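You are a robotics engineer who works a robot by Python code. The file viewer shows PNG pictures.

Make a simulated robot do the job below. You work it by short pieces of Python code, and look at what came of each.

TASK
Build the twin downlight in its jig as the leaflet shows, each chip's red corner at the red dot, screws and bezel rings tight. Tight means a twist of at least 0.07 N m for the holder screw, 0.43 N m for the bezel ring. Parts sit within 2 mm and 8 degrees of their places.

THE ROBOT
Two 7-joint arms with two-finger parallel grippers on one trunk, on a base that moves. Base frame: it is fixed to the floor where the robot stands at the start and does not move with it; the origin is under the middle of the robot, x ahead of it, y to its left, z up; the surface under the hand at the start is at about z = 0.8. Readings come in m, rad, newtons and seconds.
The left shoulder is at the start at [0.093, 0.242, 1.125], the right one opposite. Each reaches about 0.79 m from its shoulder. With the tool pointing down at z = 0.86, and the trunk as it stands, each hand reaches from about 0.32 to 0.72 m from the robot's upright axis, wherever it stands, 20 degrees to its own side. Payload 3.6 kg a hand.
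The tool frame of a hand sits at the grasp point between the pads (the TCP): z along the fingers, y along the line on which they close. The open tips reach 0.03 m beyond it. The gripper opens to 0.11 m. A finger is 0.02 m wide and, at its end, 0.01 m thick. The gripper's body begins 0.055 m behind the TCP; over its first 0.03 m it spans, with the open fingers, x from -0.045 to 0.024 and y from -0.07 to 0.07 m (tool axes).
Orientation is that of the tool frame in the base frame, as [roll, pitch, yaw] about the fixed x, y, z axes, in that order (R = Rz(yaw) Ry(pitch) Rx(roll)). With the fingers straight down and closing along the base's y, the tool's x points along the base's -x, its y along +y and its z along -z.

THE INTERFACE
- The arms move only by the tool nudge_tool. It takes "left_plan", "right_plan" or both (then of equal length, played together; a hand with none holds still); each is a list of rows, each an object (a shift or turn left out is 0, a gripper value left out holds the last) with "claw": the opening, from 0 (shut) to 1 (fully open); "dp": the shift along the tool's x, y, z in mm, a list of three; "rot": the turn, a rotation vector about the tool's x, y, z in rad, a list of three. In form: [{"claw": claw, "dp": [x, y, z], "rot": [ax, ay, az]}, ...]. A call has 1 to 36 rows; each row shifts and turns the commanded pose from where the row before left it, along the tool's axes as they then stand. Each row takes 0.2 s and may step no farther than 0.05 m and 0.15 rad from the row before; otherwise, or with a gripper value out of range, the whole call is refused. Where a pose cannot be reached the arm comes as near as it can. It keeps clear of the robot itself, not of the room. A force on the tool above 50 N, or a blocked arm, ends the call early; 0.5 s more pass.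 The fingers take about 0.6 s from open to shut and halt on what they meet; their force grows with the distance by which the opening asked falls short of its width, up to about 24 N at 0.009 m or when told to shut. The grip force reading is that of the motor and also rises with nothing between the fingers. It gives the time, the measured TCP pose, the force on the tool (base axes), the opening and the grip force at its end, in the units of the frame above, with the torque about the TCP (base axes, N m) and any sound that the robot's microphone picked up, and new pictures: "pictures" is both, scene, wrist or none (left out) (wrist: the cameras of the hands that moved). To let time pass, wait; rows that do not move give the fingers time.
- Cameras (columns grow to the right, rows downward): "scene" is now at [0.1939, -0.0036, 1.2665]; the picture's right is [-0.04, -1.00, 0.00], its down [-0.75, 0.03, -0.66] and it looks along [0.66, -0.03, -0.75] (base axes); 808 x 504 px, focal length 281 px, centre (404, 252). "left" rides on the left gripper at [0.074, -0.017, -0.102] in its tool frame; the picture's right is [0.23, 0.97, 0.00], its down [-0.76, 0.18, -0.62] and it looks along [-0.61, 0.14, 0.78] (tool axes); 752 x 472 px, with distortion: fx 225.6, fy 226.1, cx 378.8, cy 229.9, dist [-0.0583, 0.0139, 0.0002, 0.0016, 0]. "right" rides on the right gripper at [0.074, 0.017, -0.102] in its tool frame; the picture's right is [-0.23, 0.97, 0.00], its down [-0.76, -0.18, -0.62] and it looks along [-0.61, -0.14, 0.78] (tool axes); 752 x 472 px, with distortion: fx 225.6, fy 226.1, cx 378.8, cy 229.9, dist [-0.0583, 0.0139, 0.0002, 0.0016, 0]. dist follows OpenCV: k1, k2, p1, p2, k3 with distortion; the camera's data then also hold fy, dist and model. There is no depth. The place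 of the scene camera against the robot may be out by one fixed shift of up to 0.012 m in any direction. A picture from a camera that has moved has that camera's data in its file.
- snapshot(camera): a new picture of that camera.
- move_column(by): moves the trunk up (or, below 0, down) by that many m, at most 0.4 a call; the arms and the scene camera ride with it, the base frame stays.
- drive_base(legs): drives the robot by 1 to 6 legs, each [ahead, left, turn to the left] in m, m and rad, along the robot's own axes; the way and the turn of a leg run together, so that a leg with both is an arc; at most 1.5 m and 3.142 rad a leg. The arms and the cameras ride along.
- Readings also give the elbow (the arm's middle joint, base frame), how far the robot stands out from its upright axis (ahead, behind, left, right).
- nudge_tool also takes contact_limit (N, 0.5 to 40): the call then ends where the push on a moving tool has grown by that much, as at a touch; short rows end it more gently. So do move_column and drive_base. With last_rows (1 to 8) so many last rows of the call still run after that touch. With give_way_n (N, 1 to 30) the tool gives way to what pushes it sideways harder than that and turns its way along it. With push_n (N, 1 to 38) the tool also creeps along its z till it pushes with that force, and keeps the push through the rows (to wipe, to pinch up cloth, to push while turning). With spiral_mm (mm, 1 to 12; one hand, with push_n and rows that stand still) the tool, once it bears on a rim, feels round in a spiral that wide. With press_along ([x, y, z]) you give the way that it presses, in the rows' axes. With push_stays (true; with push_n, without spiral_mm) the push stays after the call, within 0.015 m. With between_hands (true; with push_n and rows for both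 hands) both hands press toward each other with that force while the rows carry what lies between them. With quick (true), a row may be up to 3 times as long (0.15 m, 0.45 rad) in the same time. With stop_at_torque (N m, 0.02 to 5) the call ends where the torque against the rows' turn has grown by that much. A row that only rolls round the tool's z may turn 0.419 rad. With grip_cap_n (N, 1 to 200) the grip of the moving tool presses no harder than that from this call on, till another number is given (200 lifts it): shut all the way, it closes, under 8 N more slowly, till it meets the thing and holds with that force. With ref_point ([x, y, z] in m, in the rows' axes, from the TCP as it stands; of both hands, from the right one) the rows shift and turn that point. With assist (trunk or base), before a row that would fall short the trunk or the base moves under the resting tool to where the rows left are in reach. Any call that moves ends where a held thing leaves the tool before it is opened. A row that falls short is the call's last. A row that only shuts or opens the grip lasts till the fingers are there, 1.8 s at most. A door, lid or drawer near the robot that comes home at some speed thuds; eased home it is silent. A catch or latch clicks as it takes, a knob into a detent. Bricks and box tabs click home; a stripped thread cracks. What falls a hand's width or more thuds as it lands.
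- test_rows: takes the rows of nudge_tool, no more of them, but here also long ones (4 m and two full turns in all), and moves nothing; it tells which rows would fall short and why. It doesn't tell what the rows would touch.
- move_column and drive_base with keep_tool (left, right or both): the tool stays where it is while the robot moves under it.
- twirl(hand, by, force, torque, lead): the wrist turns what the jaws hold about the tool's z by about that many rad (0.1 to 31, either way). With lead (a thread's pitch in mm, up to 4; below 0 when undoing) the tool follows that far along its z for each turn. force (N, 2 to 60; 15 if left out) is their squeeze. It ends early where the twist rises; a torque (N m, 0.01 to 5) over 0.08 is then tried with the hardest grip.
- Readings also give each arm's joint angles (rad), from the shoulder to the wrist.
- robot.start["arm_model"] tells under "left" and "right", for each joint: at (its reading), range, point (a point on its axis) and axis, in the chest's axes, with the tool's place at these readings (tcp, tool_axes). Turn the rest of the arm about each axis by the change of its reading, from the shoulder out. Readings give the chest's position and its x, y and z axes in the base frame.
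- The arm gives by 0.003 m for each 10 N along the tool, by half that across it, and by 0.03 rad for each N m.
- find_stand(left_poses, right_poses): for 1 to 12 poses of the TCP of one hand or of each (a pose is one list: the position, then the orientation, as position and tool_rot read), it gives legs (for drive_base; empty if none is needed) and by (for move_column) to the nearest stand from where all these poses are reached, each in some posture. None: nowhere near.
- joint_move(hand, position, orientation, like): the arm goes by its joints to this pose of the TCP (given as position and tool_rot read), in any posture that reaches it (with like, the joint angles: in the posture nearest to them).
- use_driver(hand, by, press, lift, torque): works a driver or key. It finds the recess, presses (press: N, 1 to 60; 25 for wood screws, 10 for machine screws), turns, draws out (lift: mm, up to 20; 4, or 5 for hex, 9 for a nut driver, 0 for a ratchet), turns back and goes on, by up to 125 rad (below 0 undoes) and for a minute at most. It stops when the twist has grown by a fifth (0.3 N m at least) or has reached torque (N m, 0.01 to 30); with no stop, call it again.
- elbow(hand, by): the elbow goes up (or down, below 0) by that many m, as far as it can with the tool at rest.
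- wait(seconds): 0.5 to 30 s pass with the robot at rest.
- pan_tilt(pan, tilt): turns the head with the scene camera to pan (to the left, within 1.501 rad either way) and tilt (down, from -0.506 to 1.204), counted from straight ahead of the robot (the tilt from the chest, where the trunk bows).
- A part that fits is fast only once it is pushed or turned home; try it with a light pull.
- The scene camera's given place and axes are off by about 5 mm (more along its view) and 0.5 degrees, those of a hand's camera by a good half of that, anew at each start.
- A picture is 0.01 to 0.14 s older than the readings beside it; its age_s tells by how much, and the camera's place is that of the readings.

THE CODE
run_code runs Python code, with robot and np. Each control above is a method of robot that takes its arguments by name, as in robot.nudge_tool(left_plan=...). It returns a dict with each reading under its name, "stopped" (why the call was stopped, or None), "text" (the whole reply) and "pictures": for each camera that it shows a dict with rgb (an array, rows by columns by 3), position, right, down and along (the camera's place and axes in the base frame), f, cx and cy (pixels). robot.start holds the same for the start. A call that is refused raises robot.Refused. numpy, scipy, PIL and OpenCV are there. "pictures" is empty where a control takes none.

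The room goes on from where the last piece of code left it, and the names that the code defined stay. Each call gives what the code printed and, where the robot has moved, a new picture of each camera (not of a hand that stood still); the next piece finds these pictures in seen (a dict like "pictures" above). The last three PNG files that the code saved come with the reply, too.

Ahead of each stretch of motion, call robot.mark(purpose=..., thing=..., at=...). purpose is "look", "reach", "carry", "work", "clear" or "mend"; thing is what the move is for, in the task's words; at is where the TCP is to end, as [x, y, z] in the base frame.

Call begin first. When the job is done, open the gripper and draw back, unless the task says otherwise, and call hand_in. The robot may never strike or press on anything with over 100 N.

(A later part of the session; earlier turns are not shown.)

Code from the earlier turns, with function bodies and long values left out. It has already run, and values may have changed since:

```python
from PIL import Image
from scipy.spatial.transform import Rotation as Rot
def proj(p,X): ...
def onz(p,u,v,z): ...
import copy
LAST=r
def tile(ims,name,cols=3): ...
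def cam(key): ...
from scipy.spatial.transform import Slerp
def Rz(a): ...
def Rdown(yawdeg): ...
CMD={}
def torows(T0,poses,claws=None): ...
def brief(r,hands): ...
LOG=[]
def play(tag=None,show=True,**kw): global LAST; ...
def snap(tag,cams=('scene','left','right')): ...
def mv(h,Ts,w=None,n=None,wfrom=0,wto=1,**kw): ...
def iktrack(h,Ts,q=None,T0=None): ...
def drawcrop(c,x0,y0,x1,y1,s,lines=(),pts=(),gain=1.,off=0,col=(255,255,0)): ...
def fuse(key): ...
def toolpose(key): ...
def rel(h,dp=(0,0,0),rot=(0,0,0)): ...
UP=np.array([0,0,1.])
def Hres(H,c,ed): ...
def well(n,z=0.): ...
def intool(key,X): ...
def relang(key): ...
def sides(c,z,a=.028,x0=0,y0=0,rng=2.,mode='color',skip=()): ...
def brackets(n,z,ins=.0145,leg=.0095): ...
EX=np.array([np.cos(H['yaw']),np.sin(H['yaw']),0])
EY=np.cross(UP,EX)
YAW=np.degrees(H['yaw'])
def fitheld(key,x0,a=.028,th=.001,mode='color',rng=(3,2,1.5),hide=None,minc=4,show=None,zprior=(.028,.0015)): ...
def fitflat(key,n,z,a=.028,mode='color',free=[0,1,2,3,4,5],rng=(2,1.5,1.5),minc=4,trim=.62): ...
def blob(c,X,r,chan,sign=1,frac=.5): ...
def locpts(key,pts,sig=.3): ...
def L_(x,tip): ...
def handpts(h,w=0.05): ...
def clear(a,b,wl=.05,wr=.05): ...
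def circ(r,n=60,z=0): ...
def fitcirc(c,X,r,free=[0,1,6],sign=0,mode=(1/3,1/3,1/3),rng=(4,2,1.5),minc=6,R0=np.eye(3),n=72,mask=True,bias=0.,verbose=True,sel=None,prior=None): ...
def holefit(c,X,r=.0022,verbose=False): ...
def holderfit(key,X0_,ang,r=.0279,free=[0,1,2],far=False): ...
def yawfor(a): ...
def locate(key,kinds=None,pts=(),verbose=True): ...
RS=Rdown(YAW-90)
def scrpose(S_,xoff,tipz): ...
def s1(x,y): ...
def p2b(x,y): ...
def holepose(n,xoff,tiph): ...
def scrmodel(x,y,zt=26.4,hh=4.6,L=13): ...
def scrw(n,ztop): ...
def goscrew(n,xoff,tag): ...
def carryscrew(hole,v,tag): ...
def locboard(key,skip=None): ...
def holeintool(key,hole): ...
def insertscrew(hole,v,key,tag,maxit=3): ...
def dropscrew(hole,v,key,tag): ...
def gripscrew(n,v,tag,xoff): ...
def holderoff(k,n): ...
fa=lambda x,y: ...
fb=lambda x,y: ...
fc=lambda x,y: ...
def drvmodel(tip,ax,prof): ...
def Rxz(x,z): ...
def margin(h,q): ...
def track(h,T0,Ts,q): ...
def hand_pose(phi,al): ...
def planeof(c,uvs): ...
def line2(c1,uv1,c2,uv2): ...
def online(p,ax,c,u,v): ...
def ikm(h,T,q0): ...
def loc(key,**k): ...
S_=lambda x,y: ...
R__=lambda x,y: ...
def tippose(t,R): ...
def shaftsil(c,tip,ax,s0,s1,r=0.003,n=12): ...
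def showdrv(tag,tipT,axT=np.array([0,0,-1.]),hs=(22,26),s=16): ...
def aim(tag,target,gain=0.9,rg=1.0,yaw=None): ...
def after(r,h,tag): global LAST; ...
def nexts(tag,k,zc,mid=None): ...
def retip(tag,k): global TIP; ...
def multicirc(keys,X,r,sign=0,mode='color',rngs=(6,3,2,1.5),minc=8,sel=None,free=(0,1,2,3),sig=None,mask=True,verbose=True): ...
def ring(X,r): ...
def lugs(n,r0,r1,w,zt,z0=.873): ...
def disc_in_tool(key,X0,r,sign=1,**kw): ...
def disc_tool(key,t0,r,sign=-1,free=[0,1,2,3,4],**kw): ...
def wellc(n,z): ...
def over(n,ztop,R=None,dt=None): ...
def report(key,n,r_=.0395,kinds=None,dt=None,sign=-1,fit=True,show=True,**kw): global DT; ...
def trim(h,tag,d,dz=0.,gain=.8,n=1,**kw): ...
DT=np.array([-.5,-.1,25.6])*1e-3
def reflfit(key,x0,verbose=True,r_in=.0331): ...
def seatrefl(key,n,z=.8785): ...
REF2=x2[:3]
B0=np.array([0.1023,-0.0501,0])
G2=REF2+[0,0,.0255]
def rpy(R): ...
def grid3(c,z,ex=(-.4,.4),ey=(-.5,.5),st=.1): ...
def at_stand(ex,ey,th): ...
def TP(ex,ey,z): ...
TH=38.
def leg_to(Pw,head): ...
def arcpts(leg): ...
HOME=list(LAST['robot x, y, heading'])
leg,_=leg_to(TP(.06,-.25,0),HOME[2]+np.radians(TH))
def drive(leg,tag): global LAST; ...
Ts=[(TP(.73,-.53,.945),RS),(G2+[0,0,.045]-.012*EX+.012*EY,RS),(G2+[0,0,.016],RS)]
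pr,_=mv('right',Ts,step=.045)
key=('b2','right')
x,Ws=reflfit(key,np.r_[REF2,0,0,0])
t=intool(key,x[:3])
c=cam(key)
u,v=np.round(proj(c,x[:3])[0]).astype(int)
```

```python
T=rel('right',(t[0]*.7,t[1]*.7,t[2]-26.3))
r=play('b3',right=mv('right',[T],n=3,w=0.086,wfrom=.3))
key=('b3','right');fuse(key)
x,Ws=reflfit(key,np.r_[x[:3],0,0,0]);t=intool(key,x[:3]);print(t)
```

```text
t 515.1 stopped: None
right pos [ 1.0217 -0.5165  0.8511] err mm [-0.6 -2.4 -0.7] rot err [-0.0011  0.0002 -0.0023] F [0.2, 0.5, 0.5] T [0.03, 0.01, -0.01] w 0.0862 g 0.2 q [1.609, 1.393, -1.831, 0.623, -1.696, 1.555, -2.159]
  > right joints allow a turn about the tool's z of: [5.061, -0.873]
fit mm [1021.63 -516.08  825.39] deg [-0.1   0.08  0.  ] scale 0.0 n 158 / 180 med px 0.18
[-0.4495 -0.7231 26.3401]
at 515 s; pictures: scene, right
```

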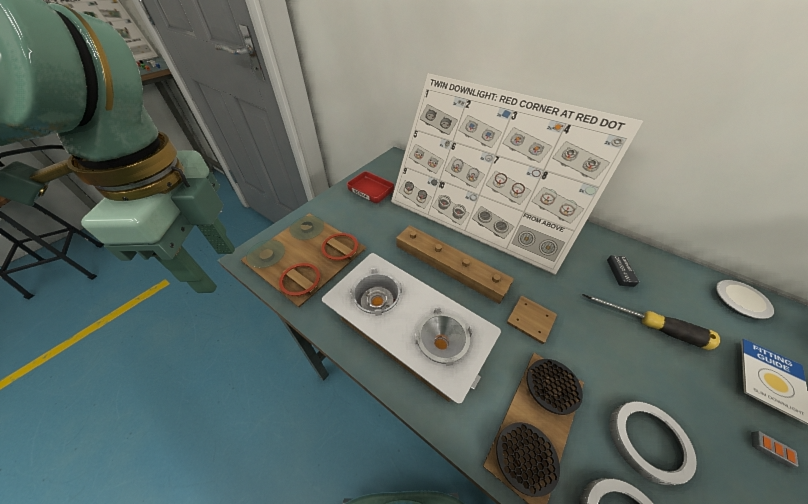

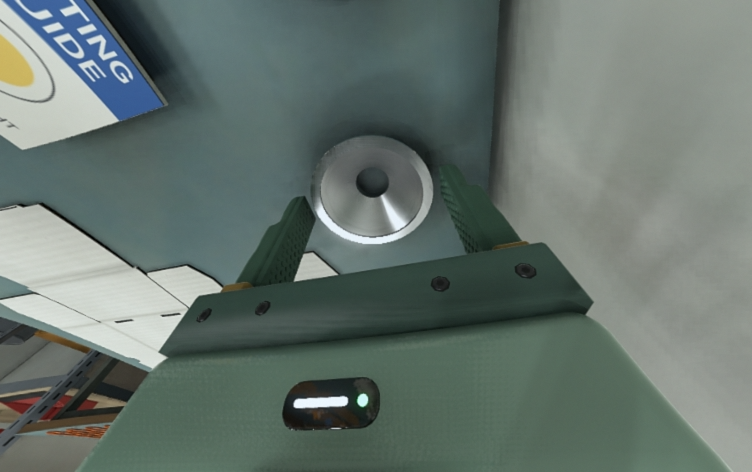

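```python
T=rel('right',(0,-0.4,0))
r=play('b4',right=([T,T],[None,0.0]),grip_cap_n=14)
key=('b4','right');fuse(key)
def reflintool(key,x0=None):
    p,R=toolpose(key);x,Ws=reflfit(key,np.r_[p+R@DT,0,0,0] if x0 is None else x0,verbose=False)
    nz=Rot.from_rotvec(x[3:6]).as_matrix()[:,2];t=intool(key,x[:3]);print('in tool',np.round(t,2),'normal in tool deg',np.round(np.degrees(R.T@nz)[:2],2));return t*1e-3,x,Ws
DT=np.array([-.4,0,26.3])*1e-3
DT,x,Ws=reflintool(key)
```

```text
t 516.4 stopped: None
right pos [ 1.0212 -0.5164  0.8512] err mm [-0.7 -2.2 -0.6] rot err [-0.0013  0.0014 -0.0023] F [0.8, -0.5, 0.5] T [0.02, -0.02, 0.02] w 0.0768 g 13.5 q [1.609, 1.395, -1.831, 0.627, -1.7, 1.557, -2.157]
  > right joints allow a turn about the tool's z of: [5.061, -0.873]
in tool [-0.56 -0.13 25.57] normal in tool deg [ 0.28 -0.09]
at 516 s; pictures: scene, right
```

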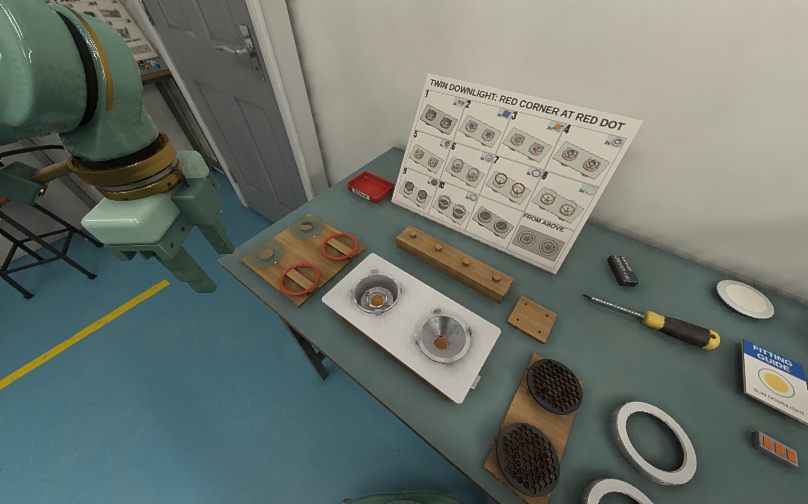

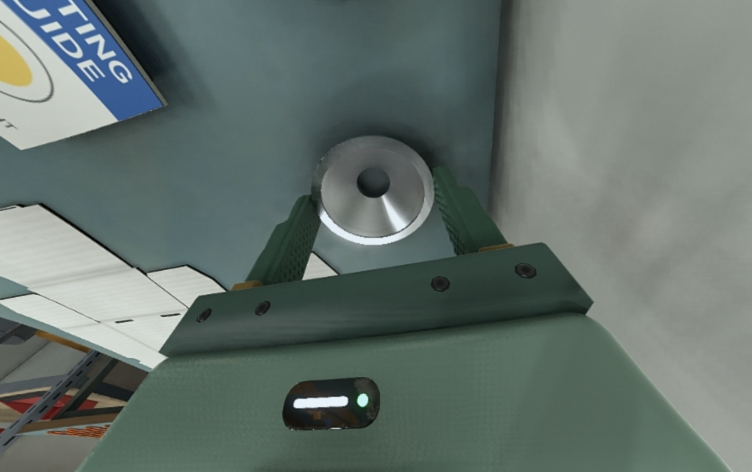

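```python
xb,yb,hb=LAST['robot x, y, heading'];Rt=Rz(hb-HOME[2]+.005)
def now_of(Th): return (np.array([xb,yb,0])+Rt@(Th[0]-B0),Rt@Th[1])
RY=Rdown(YAW)
Tc=now_of((wellc('L',.965)-0.01*EY,RY))
p0,R0=CMD['right'];sl=Slerp([0,1],Rot.from_matrix([R0,Tc[1]]))
Ts=[(p0+[0,0,.025]-.003*EX,R0),(TP(.765,-.59,.935),R0),(TP(.58,-.33,.975),sl(.35).as_matrix()),Tc]
pr,_=mv('right',Ts,step=.045);print(np.round([(p-B0)@np.c_[EX,EY,UP] for p,R in pr],3));print(clear(None,pr,.05,.078))
print(robot.test_rows(right_plan=torows(CMD['right'],pr))['text']);q=iktrack('right',Ts)
leg,_=leg_to(B0,HOME[2]-.004);print(leg,arcpts(leg).tolist())
```

```text
[[ 0.808 -0.634  0.88 ]
 [ 0.787 -0.614  0.917]
 [ 0.761 -0.585  0.937]
 [ 0.736 -0.555  0.947]
 [ 0.71  -0.52   0.955]
 [ 0.684 -0.483  0.962]
 [ 0.657 -0.444  0.968]
 [ 0.631 -0.405  0.972]
 [ 0.605 -0.367  0.974]
 [ 0.581 -0.331  0.975]
 [ 0.556 -0.297  0.975]
 [ 0.533 -0.263  0.975]
 [ 0.509 -0.229  0.975]
 [ 0.486 -0.196  0.974]
 [ 0.463 -0.163  0.974]
 [ 0.44  -0.131  0.973]
 [ 0.418 -0.099  0.972]
 [ 0.395 -0.067  0.971]
 [ 0.374 -0.036  0.969]
 [ 0.352 -0.005  0.966]
 [ 0.342  0.01   0.965]]
[852 822 781 736 689 640 591 543 497 450 405 363 323 286 251 220 191 157 119  84  67]
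every row is in reach
[ 1.019 -0.515  0.877] [ 1.71  1.45 -1.81  0.71 -1.83  1.64 -2.14] err 0.0 elbow [ 0.734 -0.519  1.118]
[ 0.967 -0.48   0.935] [ 1.82  1.68 -1.62  1.24 -2.18  1.9  -1.93] err 0.0 elbow [ 0.695 -0.577  1.128]
[ 0.735 -0.261  0.975] [ 1.87  1.56 -1.54  2.29 -2.17  2.06 -1.64] err 0.0 elbow [ 0.716 -0.548  1.134]
[0.436 0.026 0.965] [ 1.87  0.15 -1.58  1.88 -2.08  1.88 -1.99] err 0.0 elbow [ 0.669 -0.144  1.159]
[0.029272155500056733, 0.26729012389831514, -0.668] [[0.06, -0.254], [0.041, -0.221], [0.026, -0.187], [0.013, -0.151], [0.005, -0.114], [-0.0, -0.076], [-0.002, -0.038], [0.0, -0.0]]
at 516 s; pictures: scene
```

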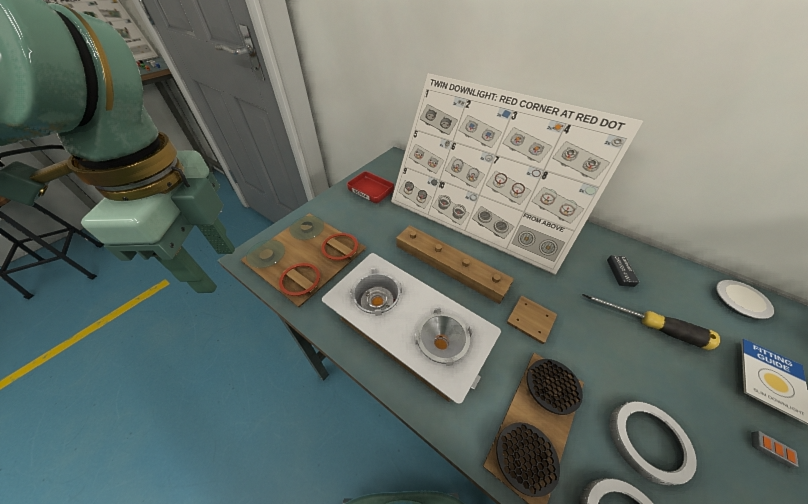

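```python
robot.mark(purpose='carry',thing='reflector 2',at=[float(x) for x in wellc('L',.904)])
r=play('b5',right=(pr,None))
assert not r['stopped'] and r['right_gripper_width']>.075
r=drive(leg,'b6')
loc(('b6','scene'),kinds=['pN','pF','pL','pR'])
p,R=locate(('b6','right'),kinds=['pN','pF','pL','pR']);print(p,CMD['right'][0],(p-wellc('L',0))@np.c_[EX,EY,UP])
DT,x,Ws=reflintool(('b6','right'))
```

```text
t 521.2 stopped: None
right pos [0.4356 0.0259 0.9642] err mm [-0.1 -0.6 -0.8] rot err [ 0.0003  0.0019 -0.0029] F [-0.2, 0.9, 0.1] T [-0.01, 0.02, 0.0] w 0.0768 g 13.6 q [1.965, 0.14, -1.655, 1.885, -1.951, 1.758, -1.943]
  > right joints allow a turn about the tool's z of: [5.411, -1.047]
t 523.4 stopped: None
left pos [0.4504 0.259  1.0191] err mm [-1.8  3.8 -0.9] rot err [ 0.0004 -0.0067  0.0117] F [-0.6, -0.3, 0.3] T [0.02, 0.01, -0.02] w 0.0502 g 0.0 q [1.895, 0.97, -1.414, 2.199, 2.522, -2.154, 0.426]
right pos [0.4668 0.0669 0.9656] err mm [-0.  -0.1  0.6] rot err [ 0.0019  0.0035 -0.0039] F [0.3, 0.0, -0.4] T [0.01, 0.01, -0.01] w 0.0768 g 13.8 q [1.965, 0.14, -1.655, 1.885, -1.951, 1.758, -1.944]
[0.0968, -0.0475, 0.217] [-0.0049  0.0036] [0.468, 0.326, 0.548, 0.314]
locate ('b6', 'scene') [-0.11 -0.07 -0.26 -0.21  0.41  0.93] {'pN': 25, 'pF': 14, 'pL': 7, 'pR': 12} med px 0.1
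locate ('b6', 'right') [ 0.29 -0.8   0.35 -0.67 -1.35  1.  ] {'pN': 25, 'pF': 7, 'pL': 8, 'pR': 12} med px 0.06
[0.4683 0.0671 0.9657] [0.4668 0.067  0.965 ] [-0.0039 -0.0016  0.9657]
in tool [-0.22 -0.03 25.11] normal in tool deg [-0.23  0.03]
at 523 s; pictures: scene, right, left
```

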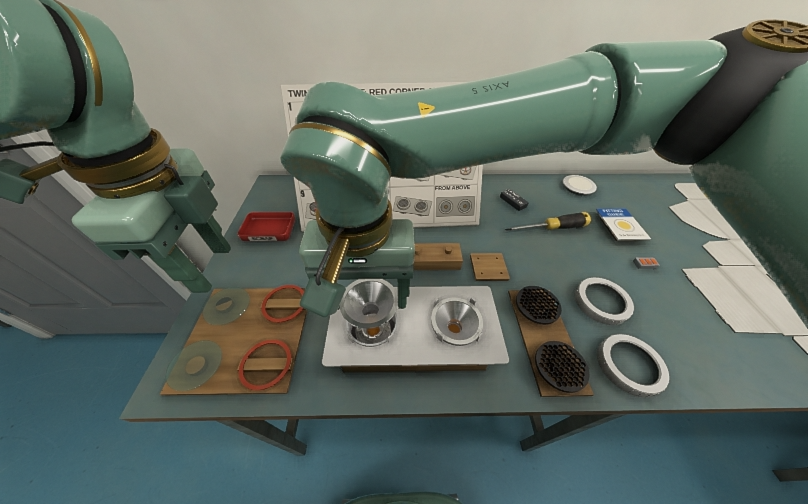

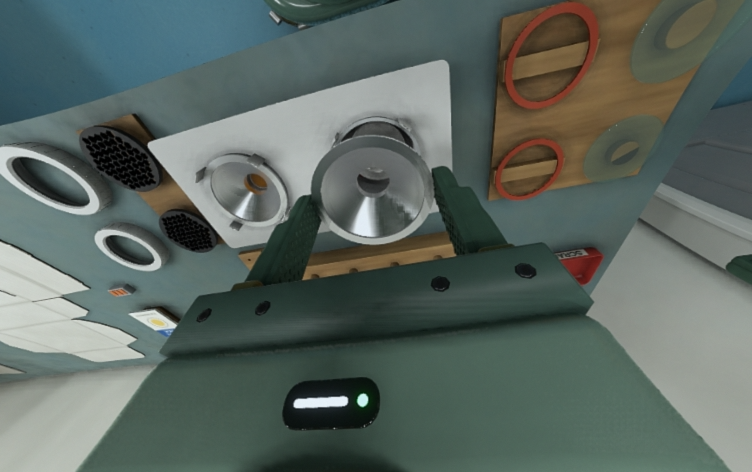

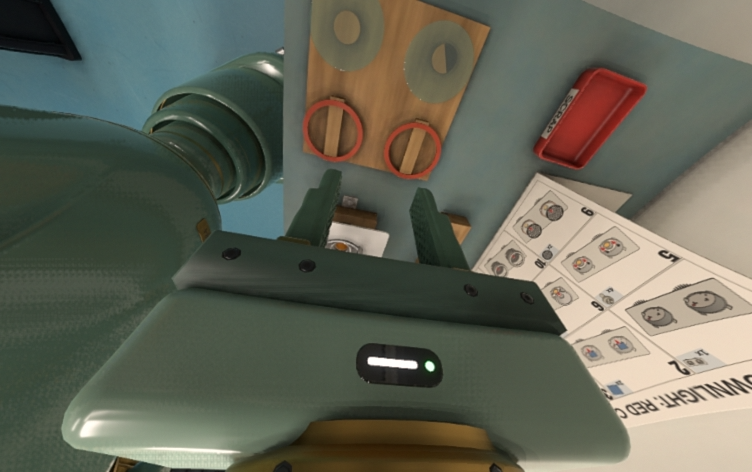

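```python
DT=np.array([-.4,-.08,25.35])*1e-3
def level_to(h,key,n,ztop,gain=1.,rg=.8,dt=None):
    """commanded pose that brings the held disc's top centre over well n, tool upright"""
    p,R=toolpose(key);dt=DT if dt is None else dt;w=np.cross(R[:,2],-UP);Rn=Rot.from_rotvec(w).as_matrix()@R
    d=wellc(n,ztop)-Rn@dt-p;print('shift',np.round(d*1e3,2),'tilt',np.round(w,4))
    return (CMD[h][0]+d*[gain,gain,1],Rot.from_rotvec(w*rg).as_matrix()@CMD[h][1])
T=level_to('right',('b6','right'),'L',.8925)
T=(T[0],Rz(-.008)@T[1])
r=play('b7',right=mv('right',[(T[0]+[0,0,.022],T[1]),T],n=4))
KP=['pN','pF','pL','pR']
X,d=report(('b7','right'),'L',fit=False,kinds=KP)
_=reflintool(('b7','right'))
loc(('b7','left'),kinds=KP);loc(('b7','scene'),kinds=KP)
ims=[]
for k,hs,s in((('b7','left'),36,12),(('b7','scene'),36,12)):
    c=cam(k);u,v=np.round(proj(c,X)[0]).astype(int);ims.append(drawcrop(c,u-hs,v-hs,u+hs,v+hs,s,lines=[ring(X,.0393),ring(X,.0331)]+lugs('L',.0398,.0415,.005,.8885),gain=1.1))
tile(ims,'b.png',2)
```

```text
shift [  3.12   2.32 -47.86] tilt [-0.0021 -0.0009  0.    ]
t 524.5 stopped: None
right pos [0.4697 0.0694 0.9151] err mm [-0.3  0.1 -2. ] rot err [ 0.0015  0.0047 -0.0029] F [0.1, -0.1, -0.1] T [0.0, -0.02, -0.02] w 0.0768 g 13.9 q [1.878, 0.124, -1.73, 1.871, -2.021, 1.679, -1.895]
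  > right joints allow a turn about the tool's z of: [5.411, -1.047]
locate ('b7', 'right') [-0.38 -0.68  1.61  0.02 -2.36  0.66] {'pN': 25, 'pF': 17, 'pL': 7, 'pR': 12} med px 0.07
disc top z 892.56 off EX,EY -0.62 0.2 normal EX,EY deg [ 0.07 -0.01] tool tilt [ 0.07 -0.01]
in tool [-0.02 -0.03 24.83] normal in tool deg [-0.68 -0.06]
locate ('b7', 'left') [-0.17 -2.28  0.16 -0.62  0.33 -0.09] {'pF': 4, 'pL': 8} med px 0.09
locate ('b7', 'scene') [-0.08 -0.3  -0.12 -0.43  0.11  0.55] {'pN': 25, 'pF': 14, 'pL': 4, 'pR': 12} med px 0.09
at 525 s; pictures: scene, right, a.png, b.png
```

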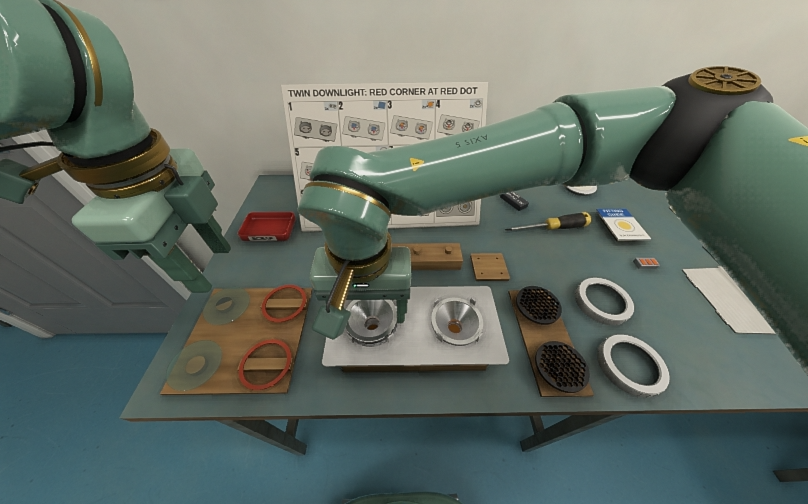

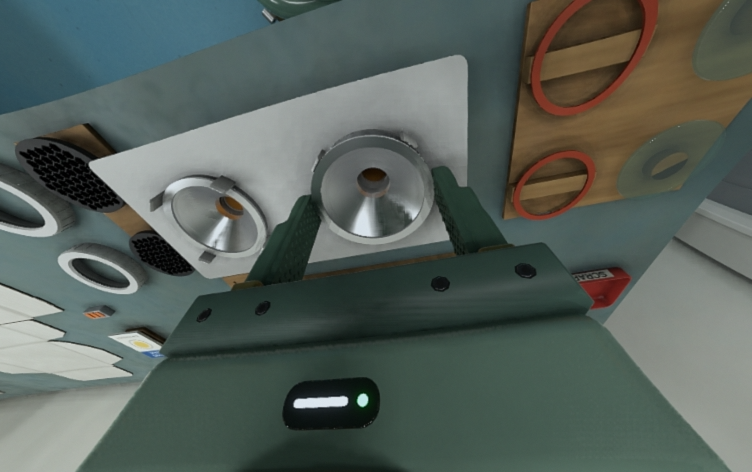

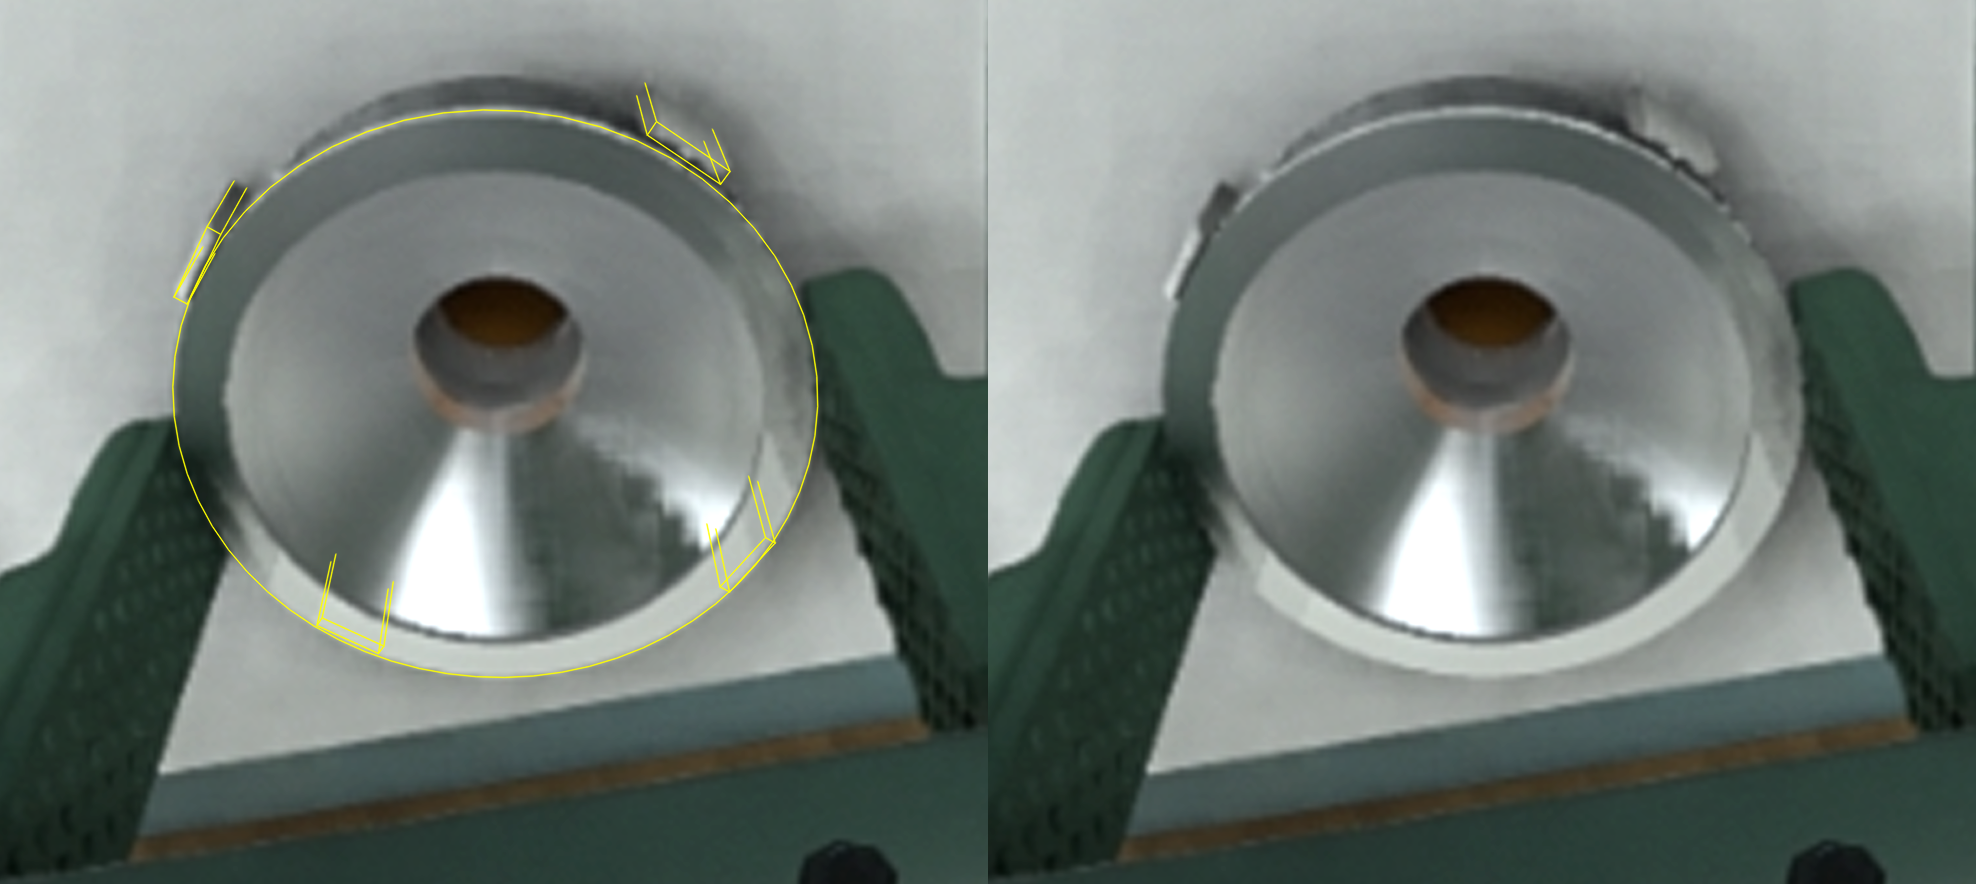

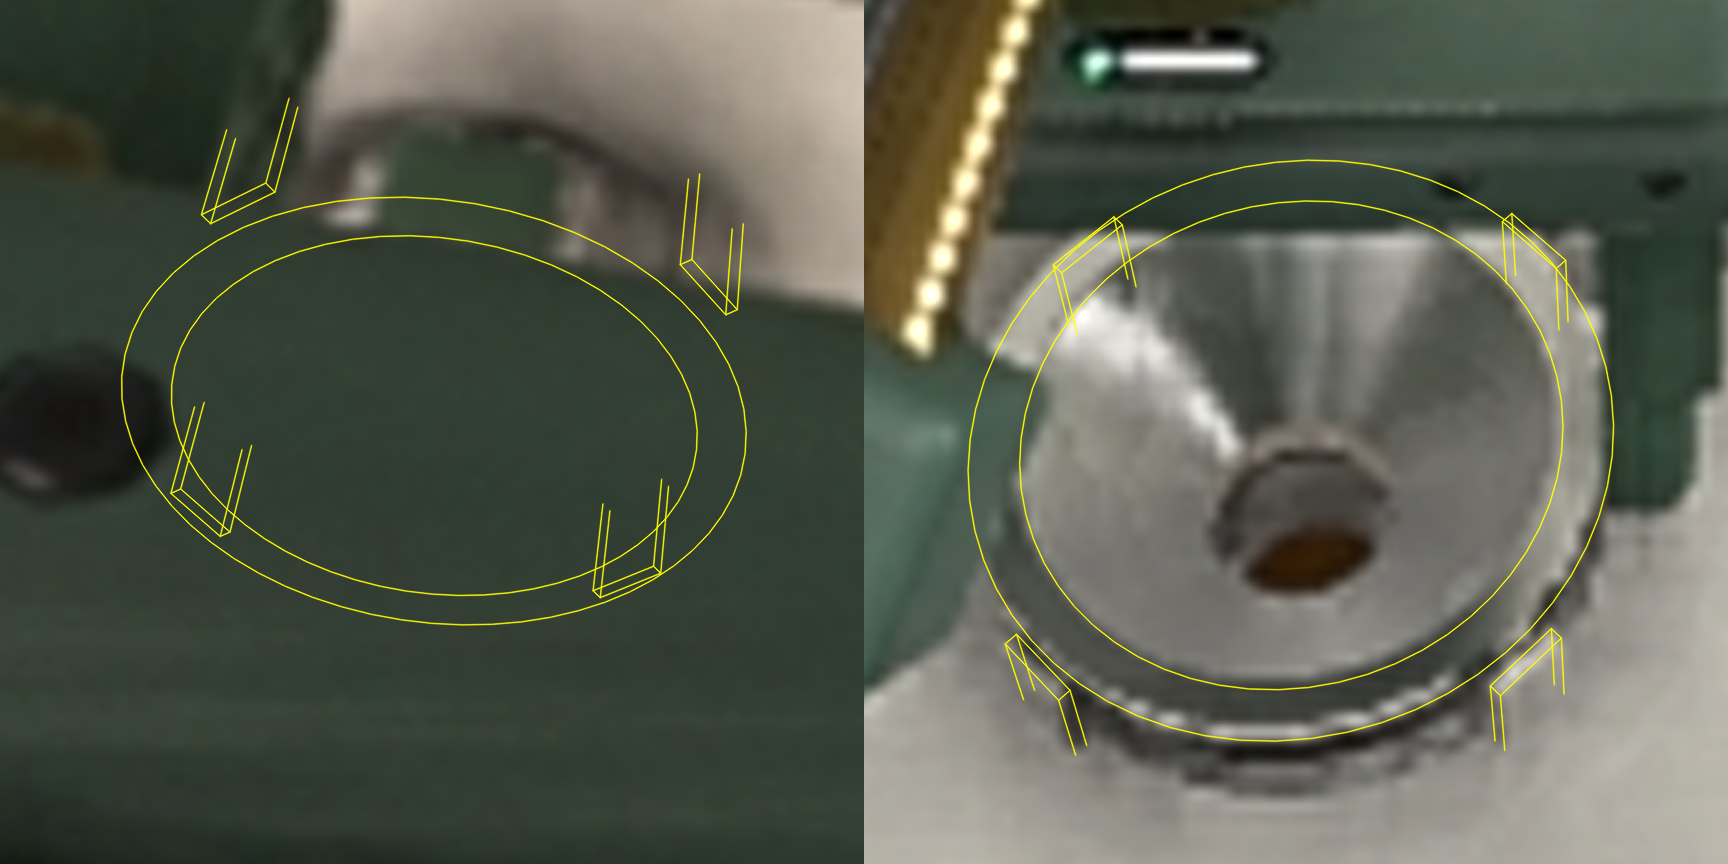

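```python
DT=np.array([-.15,-.05,25.0])*1e-3
X,d=report(('b7','right'),'L',fit=False,kinds=KP,show=False)
p0,R0=CMD['right']
q1=p0-d*.9+[0,0,-0.0015];q2=q1+[0,0,-0.0052]
r=play('b8',right=([(q1,R0),((q1+q2)/2,R0),(q2,R0)],None),contact_limit=2.5)
X,d=report(('b8','right'),'L',fit=False,kinds=KP)
_=reflintool(('b8','right'))
```

```text
locate ('b7', 'right') [-0.38 -0.68  1.61  0.02 -2.35  0.66] {'pN': 25, 'pF': 17, 'pL': 7, 'pR': 12} med px 0.07
disc top z 892.91 off EX,EY -0.87 0.23 normal EX,EY deg [ 0.07 -0.01] tool tilt [ 0.07 -0.01]
t 525.4 stopped: None
right pos [0.472  0.0689 0.9098] err mm [ 1.2 -0.4 -0.6] rot err [ 0.0015  0.0047 -0.0029] F [-0.8, 1.1, 0.9] T [0.01, -0.01, -0.01] w 0.0768 g 13.8 q [1.868, 0.122, -1.74, 1.864, -2.03, 1.669, -1.895]
  > right joints allow a turn about the tool's z of: [5.411, -1.222]
locate ('b8', 'right') [-0.41 -1.02  0.71  1.06 -1.39 -0.05] {'pN': 25, 'pF': 18, 'pL': 7, 'pR': 12} med px 0.08
disc top z 885.95 off EX,EY 0.38 0.13 normal EX,EY deg [ 0.07 -0.06] tool tilt [ 0.07 -0.06]
in tool [-0.02 -0.02 24.76] normal in tool deg [-0.76 -0.12]
at 525 s; pictures: scene, right, a.png
```

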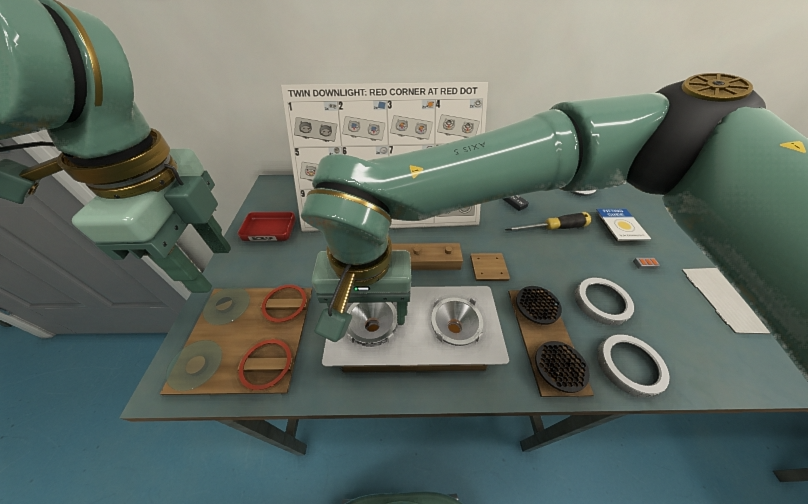

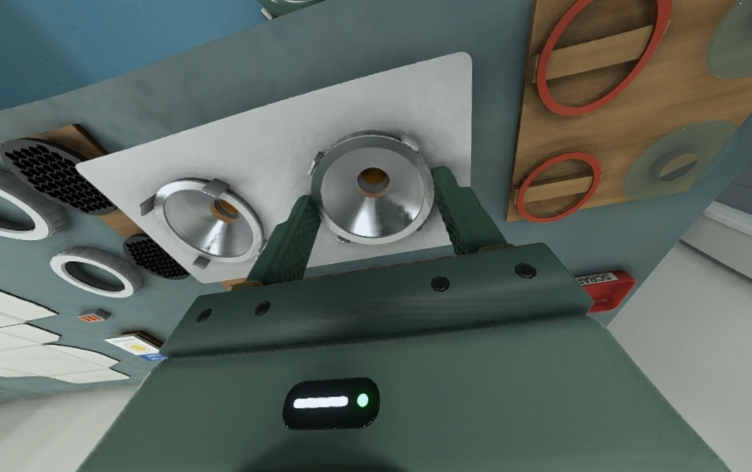

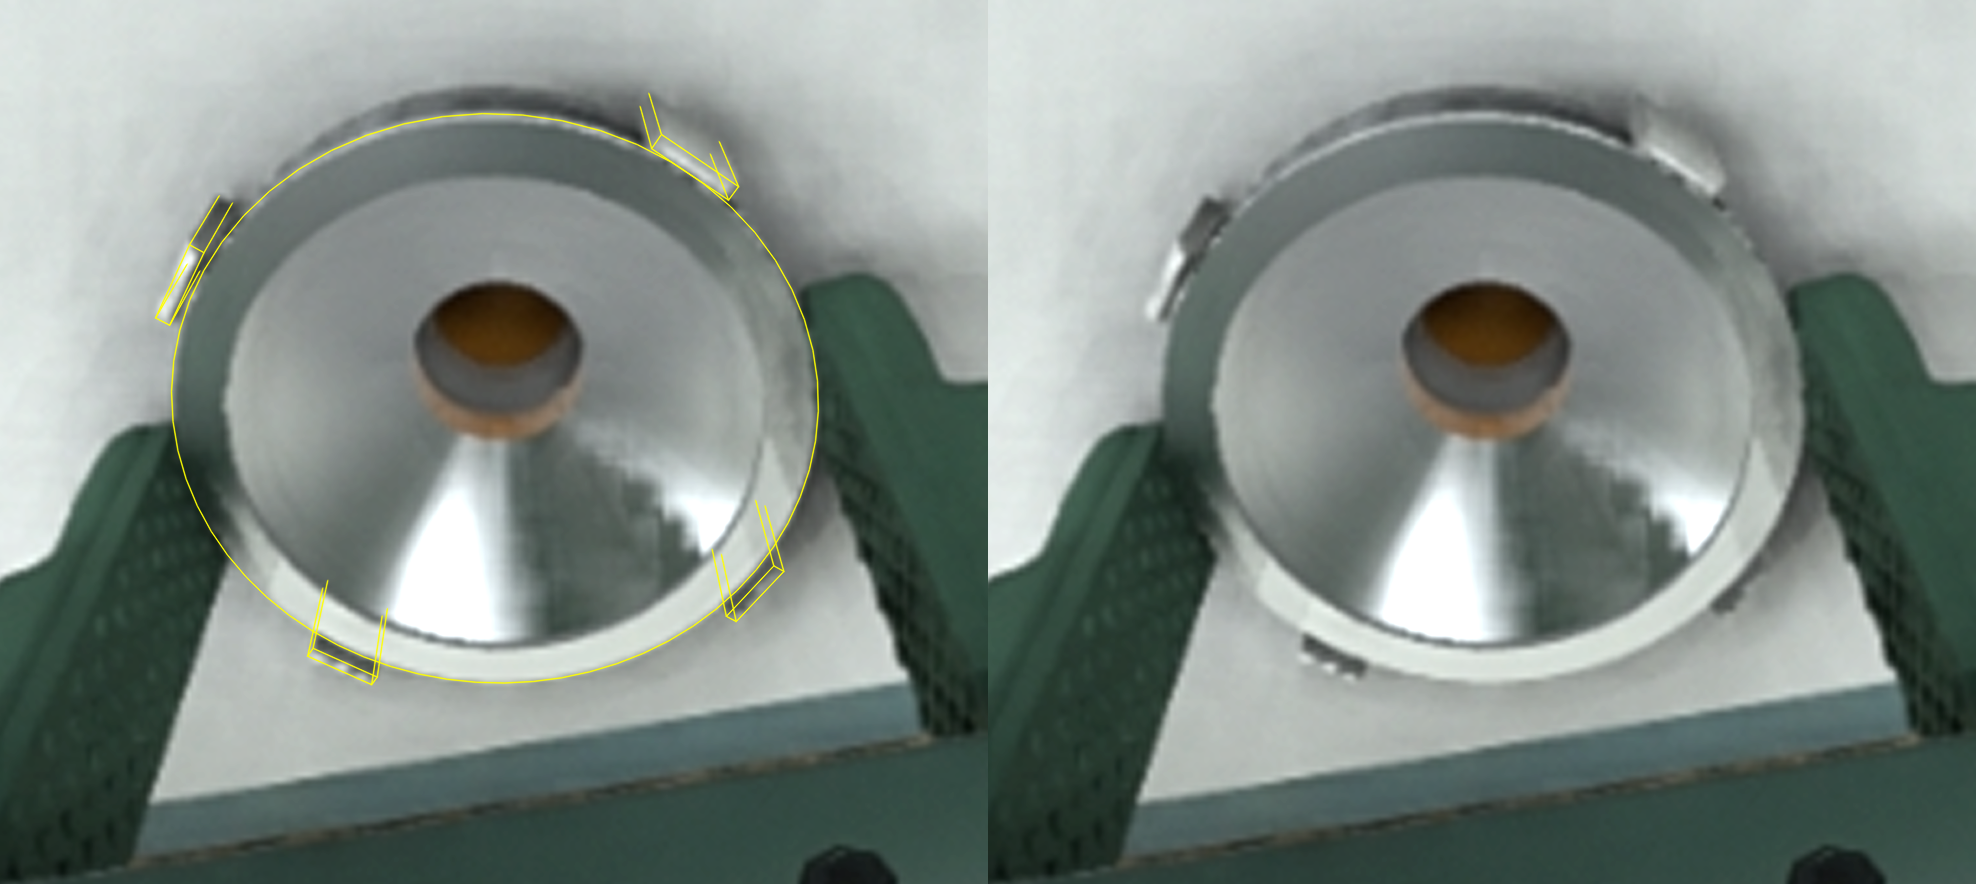

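```python
p0,R0=CMD['right']
r=play('b9',right=([(p0-[0,0,.002],R0),(p0-[0,0,.0038],R0)],None),contact_limit=2.5)
X,d=report(('b9','right'),'L',fit=False,kinds=KP,show=False)
t_,x,Ws=reflintool(('b9','right'))
if np.degrees(np.linalg.norm(x[3:5]))<2:
    p0,R0=CMD['right']
    robot.mark(purpose='clear',thing='reflector 2',at=[float(a) for a in p0+[0,0,.03]])
    r=play('b10',right=([(p0,R0)],[0.088]),grip_cap_n=200)
    locate(('b10','right'),kinds=KP);x=seatrefl(('b10','right'),'L')
```

```text
t 526.2 stopped: None
right pos [0.4718 0.0704 0.9078] err mm [1.  1.1 1.2] rot err [ 0.0018  0.0028 -0.0029] F [1.3, -0.7, 0.3] T [0.02, -0.01, -0.01] w 0.0768 g 14.0 q [1.862, 0.12, -1.745, 1.866, -2.035, 1.663, -1.89]
  > right joints allow a turn about the tool's z of: [5.411, -1.222]
locate ('b9', 'right') [-0.65 -1.33  0.27  1.2  -1.4  -0.34] {'pN': 25, 'pF': 18, 'pL': 7, 'pR': 11} med px 0.08
disc top z 883.04 off EX,EY -0.1 0.2 normal EX,EY deg [ 0.02 -0.08] tool tilt [ 0.02 -0.08]
in tool [-0.1  -0.06 25.01] normal in tool deg [-0.47 -0.1 ]
t 526.9 stopped: None
right pos [0.4703 0.0701 0.906 ] err mm [-0.5  0.8 -0.6] rot err [ 0.0015  0.0047 -0.0029] F [0.1, -0.8, -0.6] T [-0.02, 0.0, 0.02] w 0.0875 g 0.0 q [1.862, 0.124, -1.745, 1.868, -2.035, 1.663, -1.89]
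  > right joints allow a turn about the tool's z of: [5.411, -1.222]
locate ('b10', 'right') [-0.63 -1.09  0.05  0.22 -1.73  1.03] {'pN': 25, 'pF': 19, 'pL': 7, 'pR': 12} med px 0.08
fit mm [472.71  69.84 877.5 ] deg [-0.03  0.37  0.  ] scale 0.0 n 162 / 180 med px 0.19
('b10', 'right') off [  0.91   0.26 877.5 ] normal [ 0.37 -0.04]
at 527 s; pictures: scene, right, a.png
```

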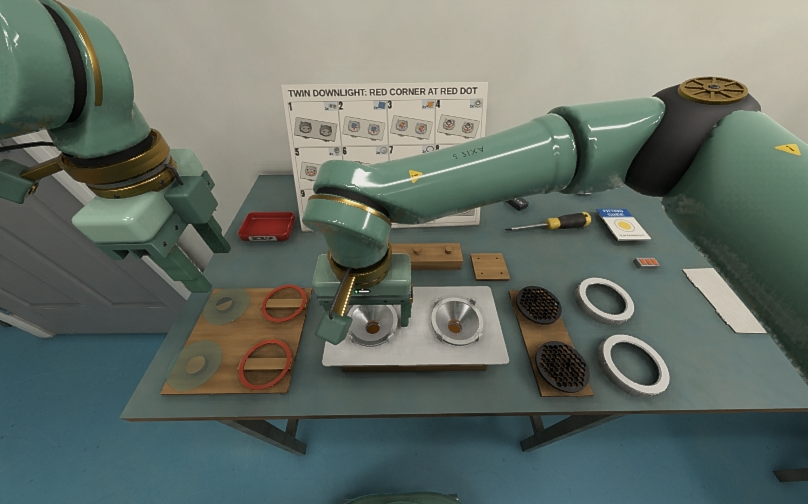

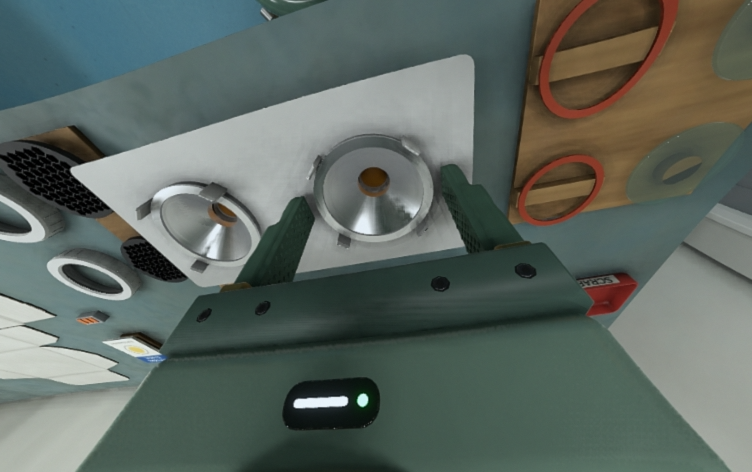

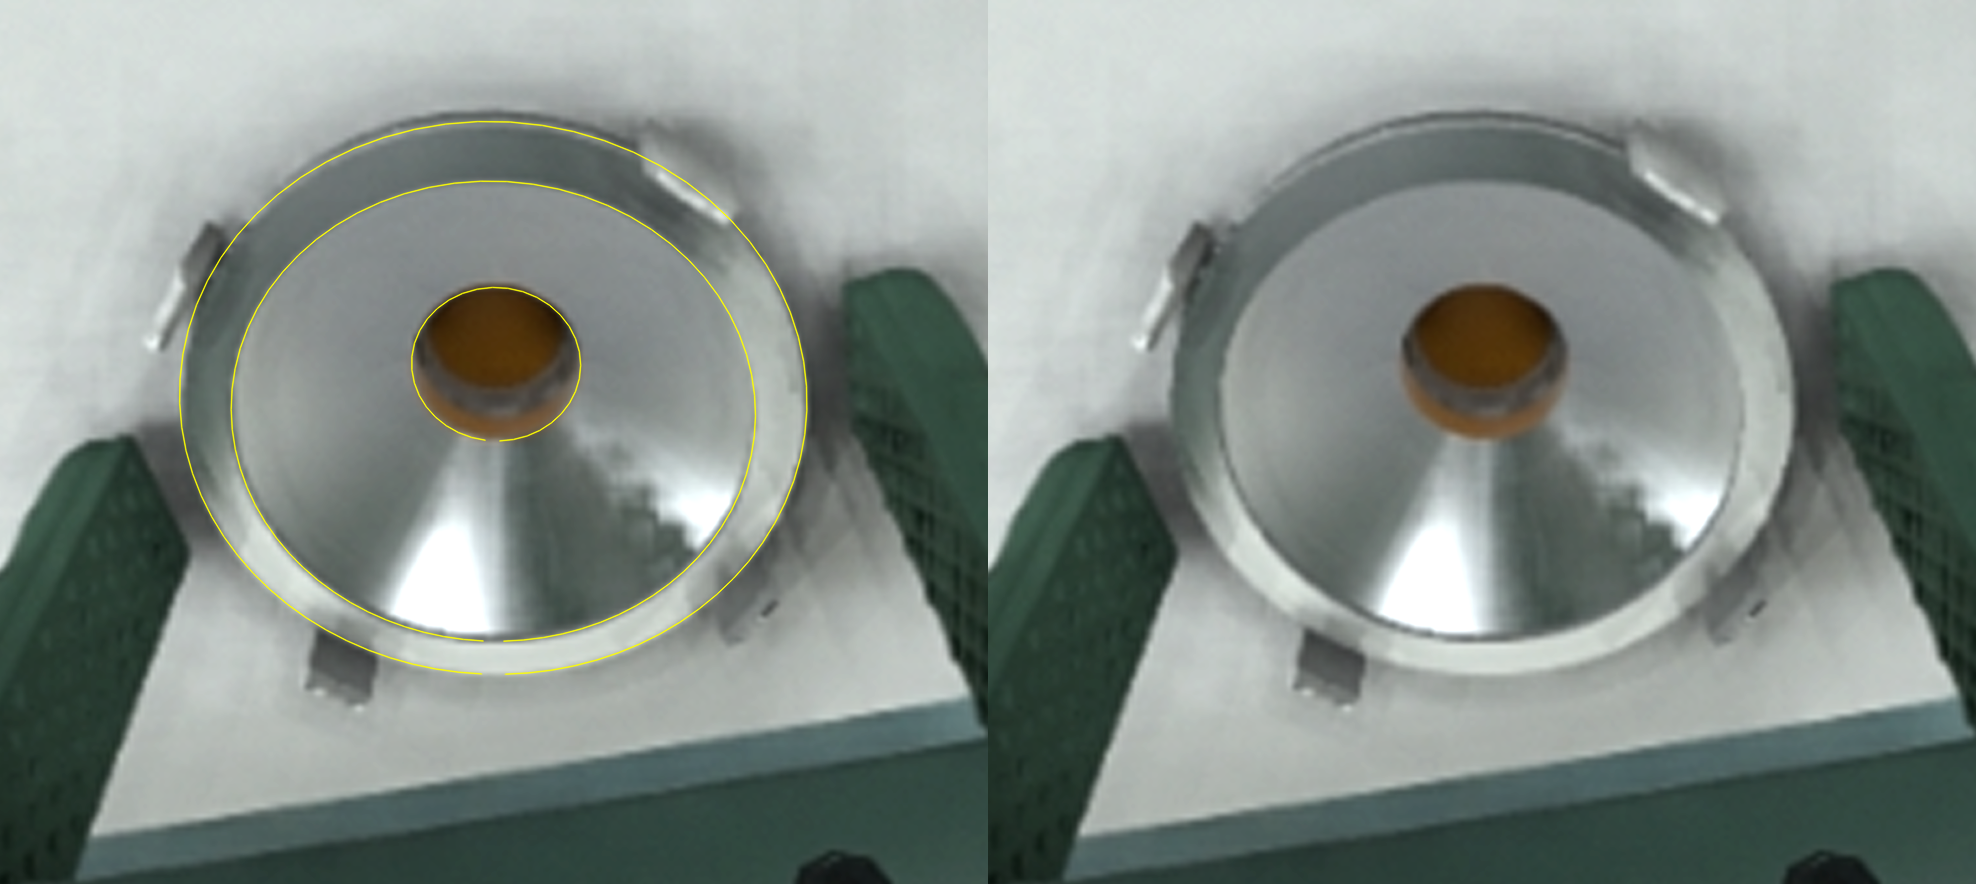

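```python
KG=[('b10','right'),('b6','right'),('b6','left'),('z8','left'),('y1','left'),('b6','scene')]
for k in KG: fuse(k)
RED=(1,-.5,-.5)
GA={}
for nm,X0 in(('N',onz(cam(('b6','left')),333,130,.82)),('F',onz(cam(('b6','left')),413,149,.82))):
    xo,cs_=multicirc(KG,X0,.039,sign=1,mode=RED,rngs=(3,2,1.5,1.2),minc=6)
    xi,_=multicirc(KG,xo[:3],.034,sign=-1,mode=RED,rngs=(2,1.5,1.2),minc=6)
    GA[nm]=(xo,xi)
ims=[]
for k,hs,s in((('b10','right'),75,4.4),(('b6','right'),60,5.5),(('b6','left'),40,8.2),(('y1','left'),45,7.3),(('b6','scene'),36,9.1),(('b1','left'),36,9.1)):
    c=cam(k);xo,xi=GA['N'];u,v=np.round(proj(c,xo[:3])[0]).astype(int);ims.append(drawcrop(c,u-hs,v-hs,u+hs,v+hs,s,lines=[ring(xo[:3],xo[3]),ring(xi[:3],xi[3])],gain=1.2))
tile(ims,'a.png',3)
```

```text
circle [399.56 227.2  819.36  38.91] [52, 66, 72, 72, 72, 72] med px 0.09
circle [399.62 227.31 819.35  32.6 ] [56, 72, 72, 72, 72, 72] med px 0.1
circle [507.1  248.72 818.84  39.04] [72, 72, 72, 72, 72, 63] med px 0.09
circle [507.03 248.86 818.99  32.54] [72, 72, 72, 72, 72, 62] med px 0.1
at 527 s; pictures: a.png
```

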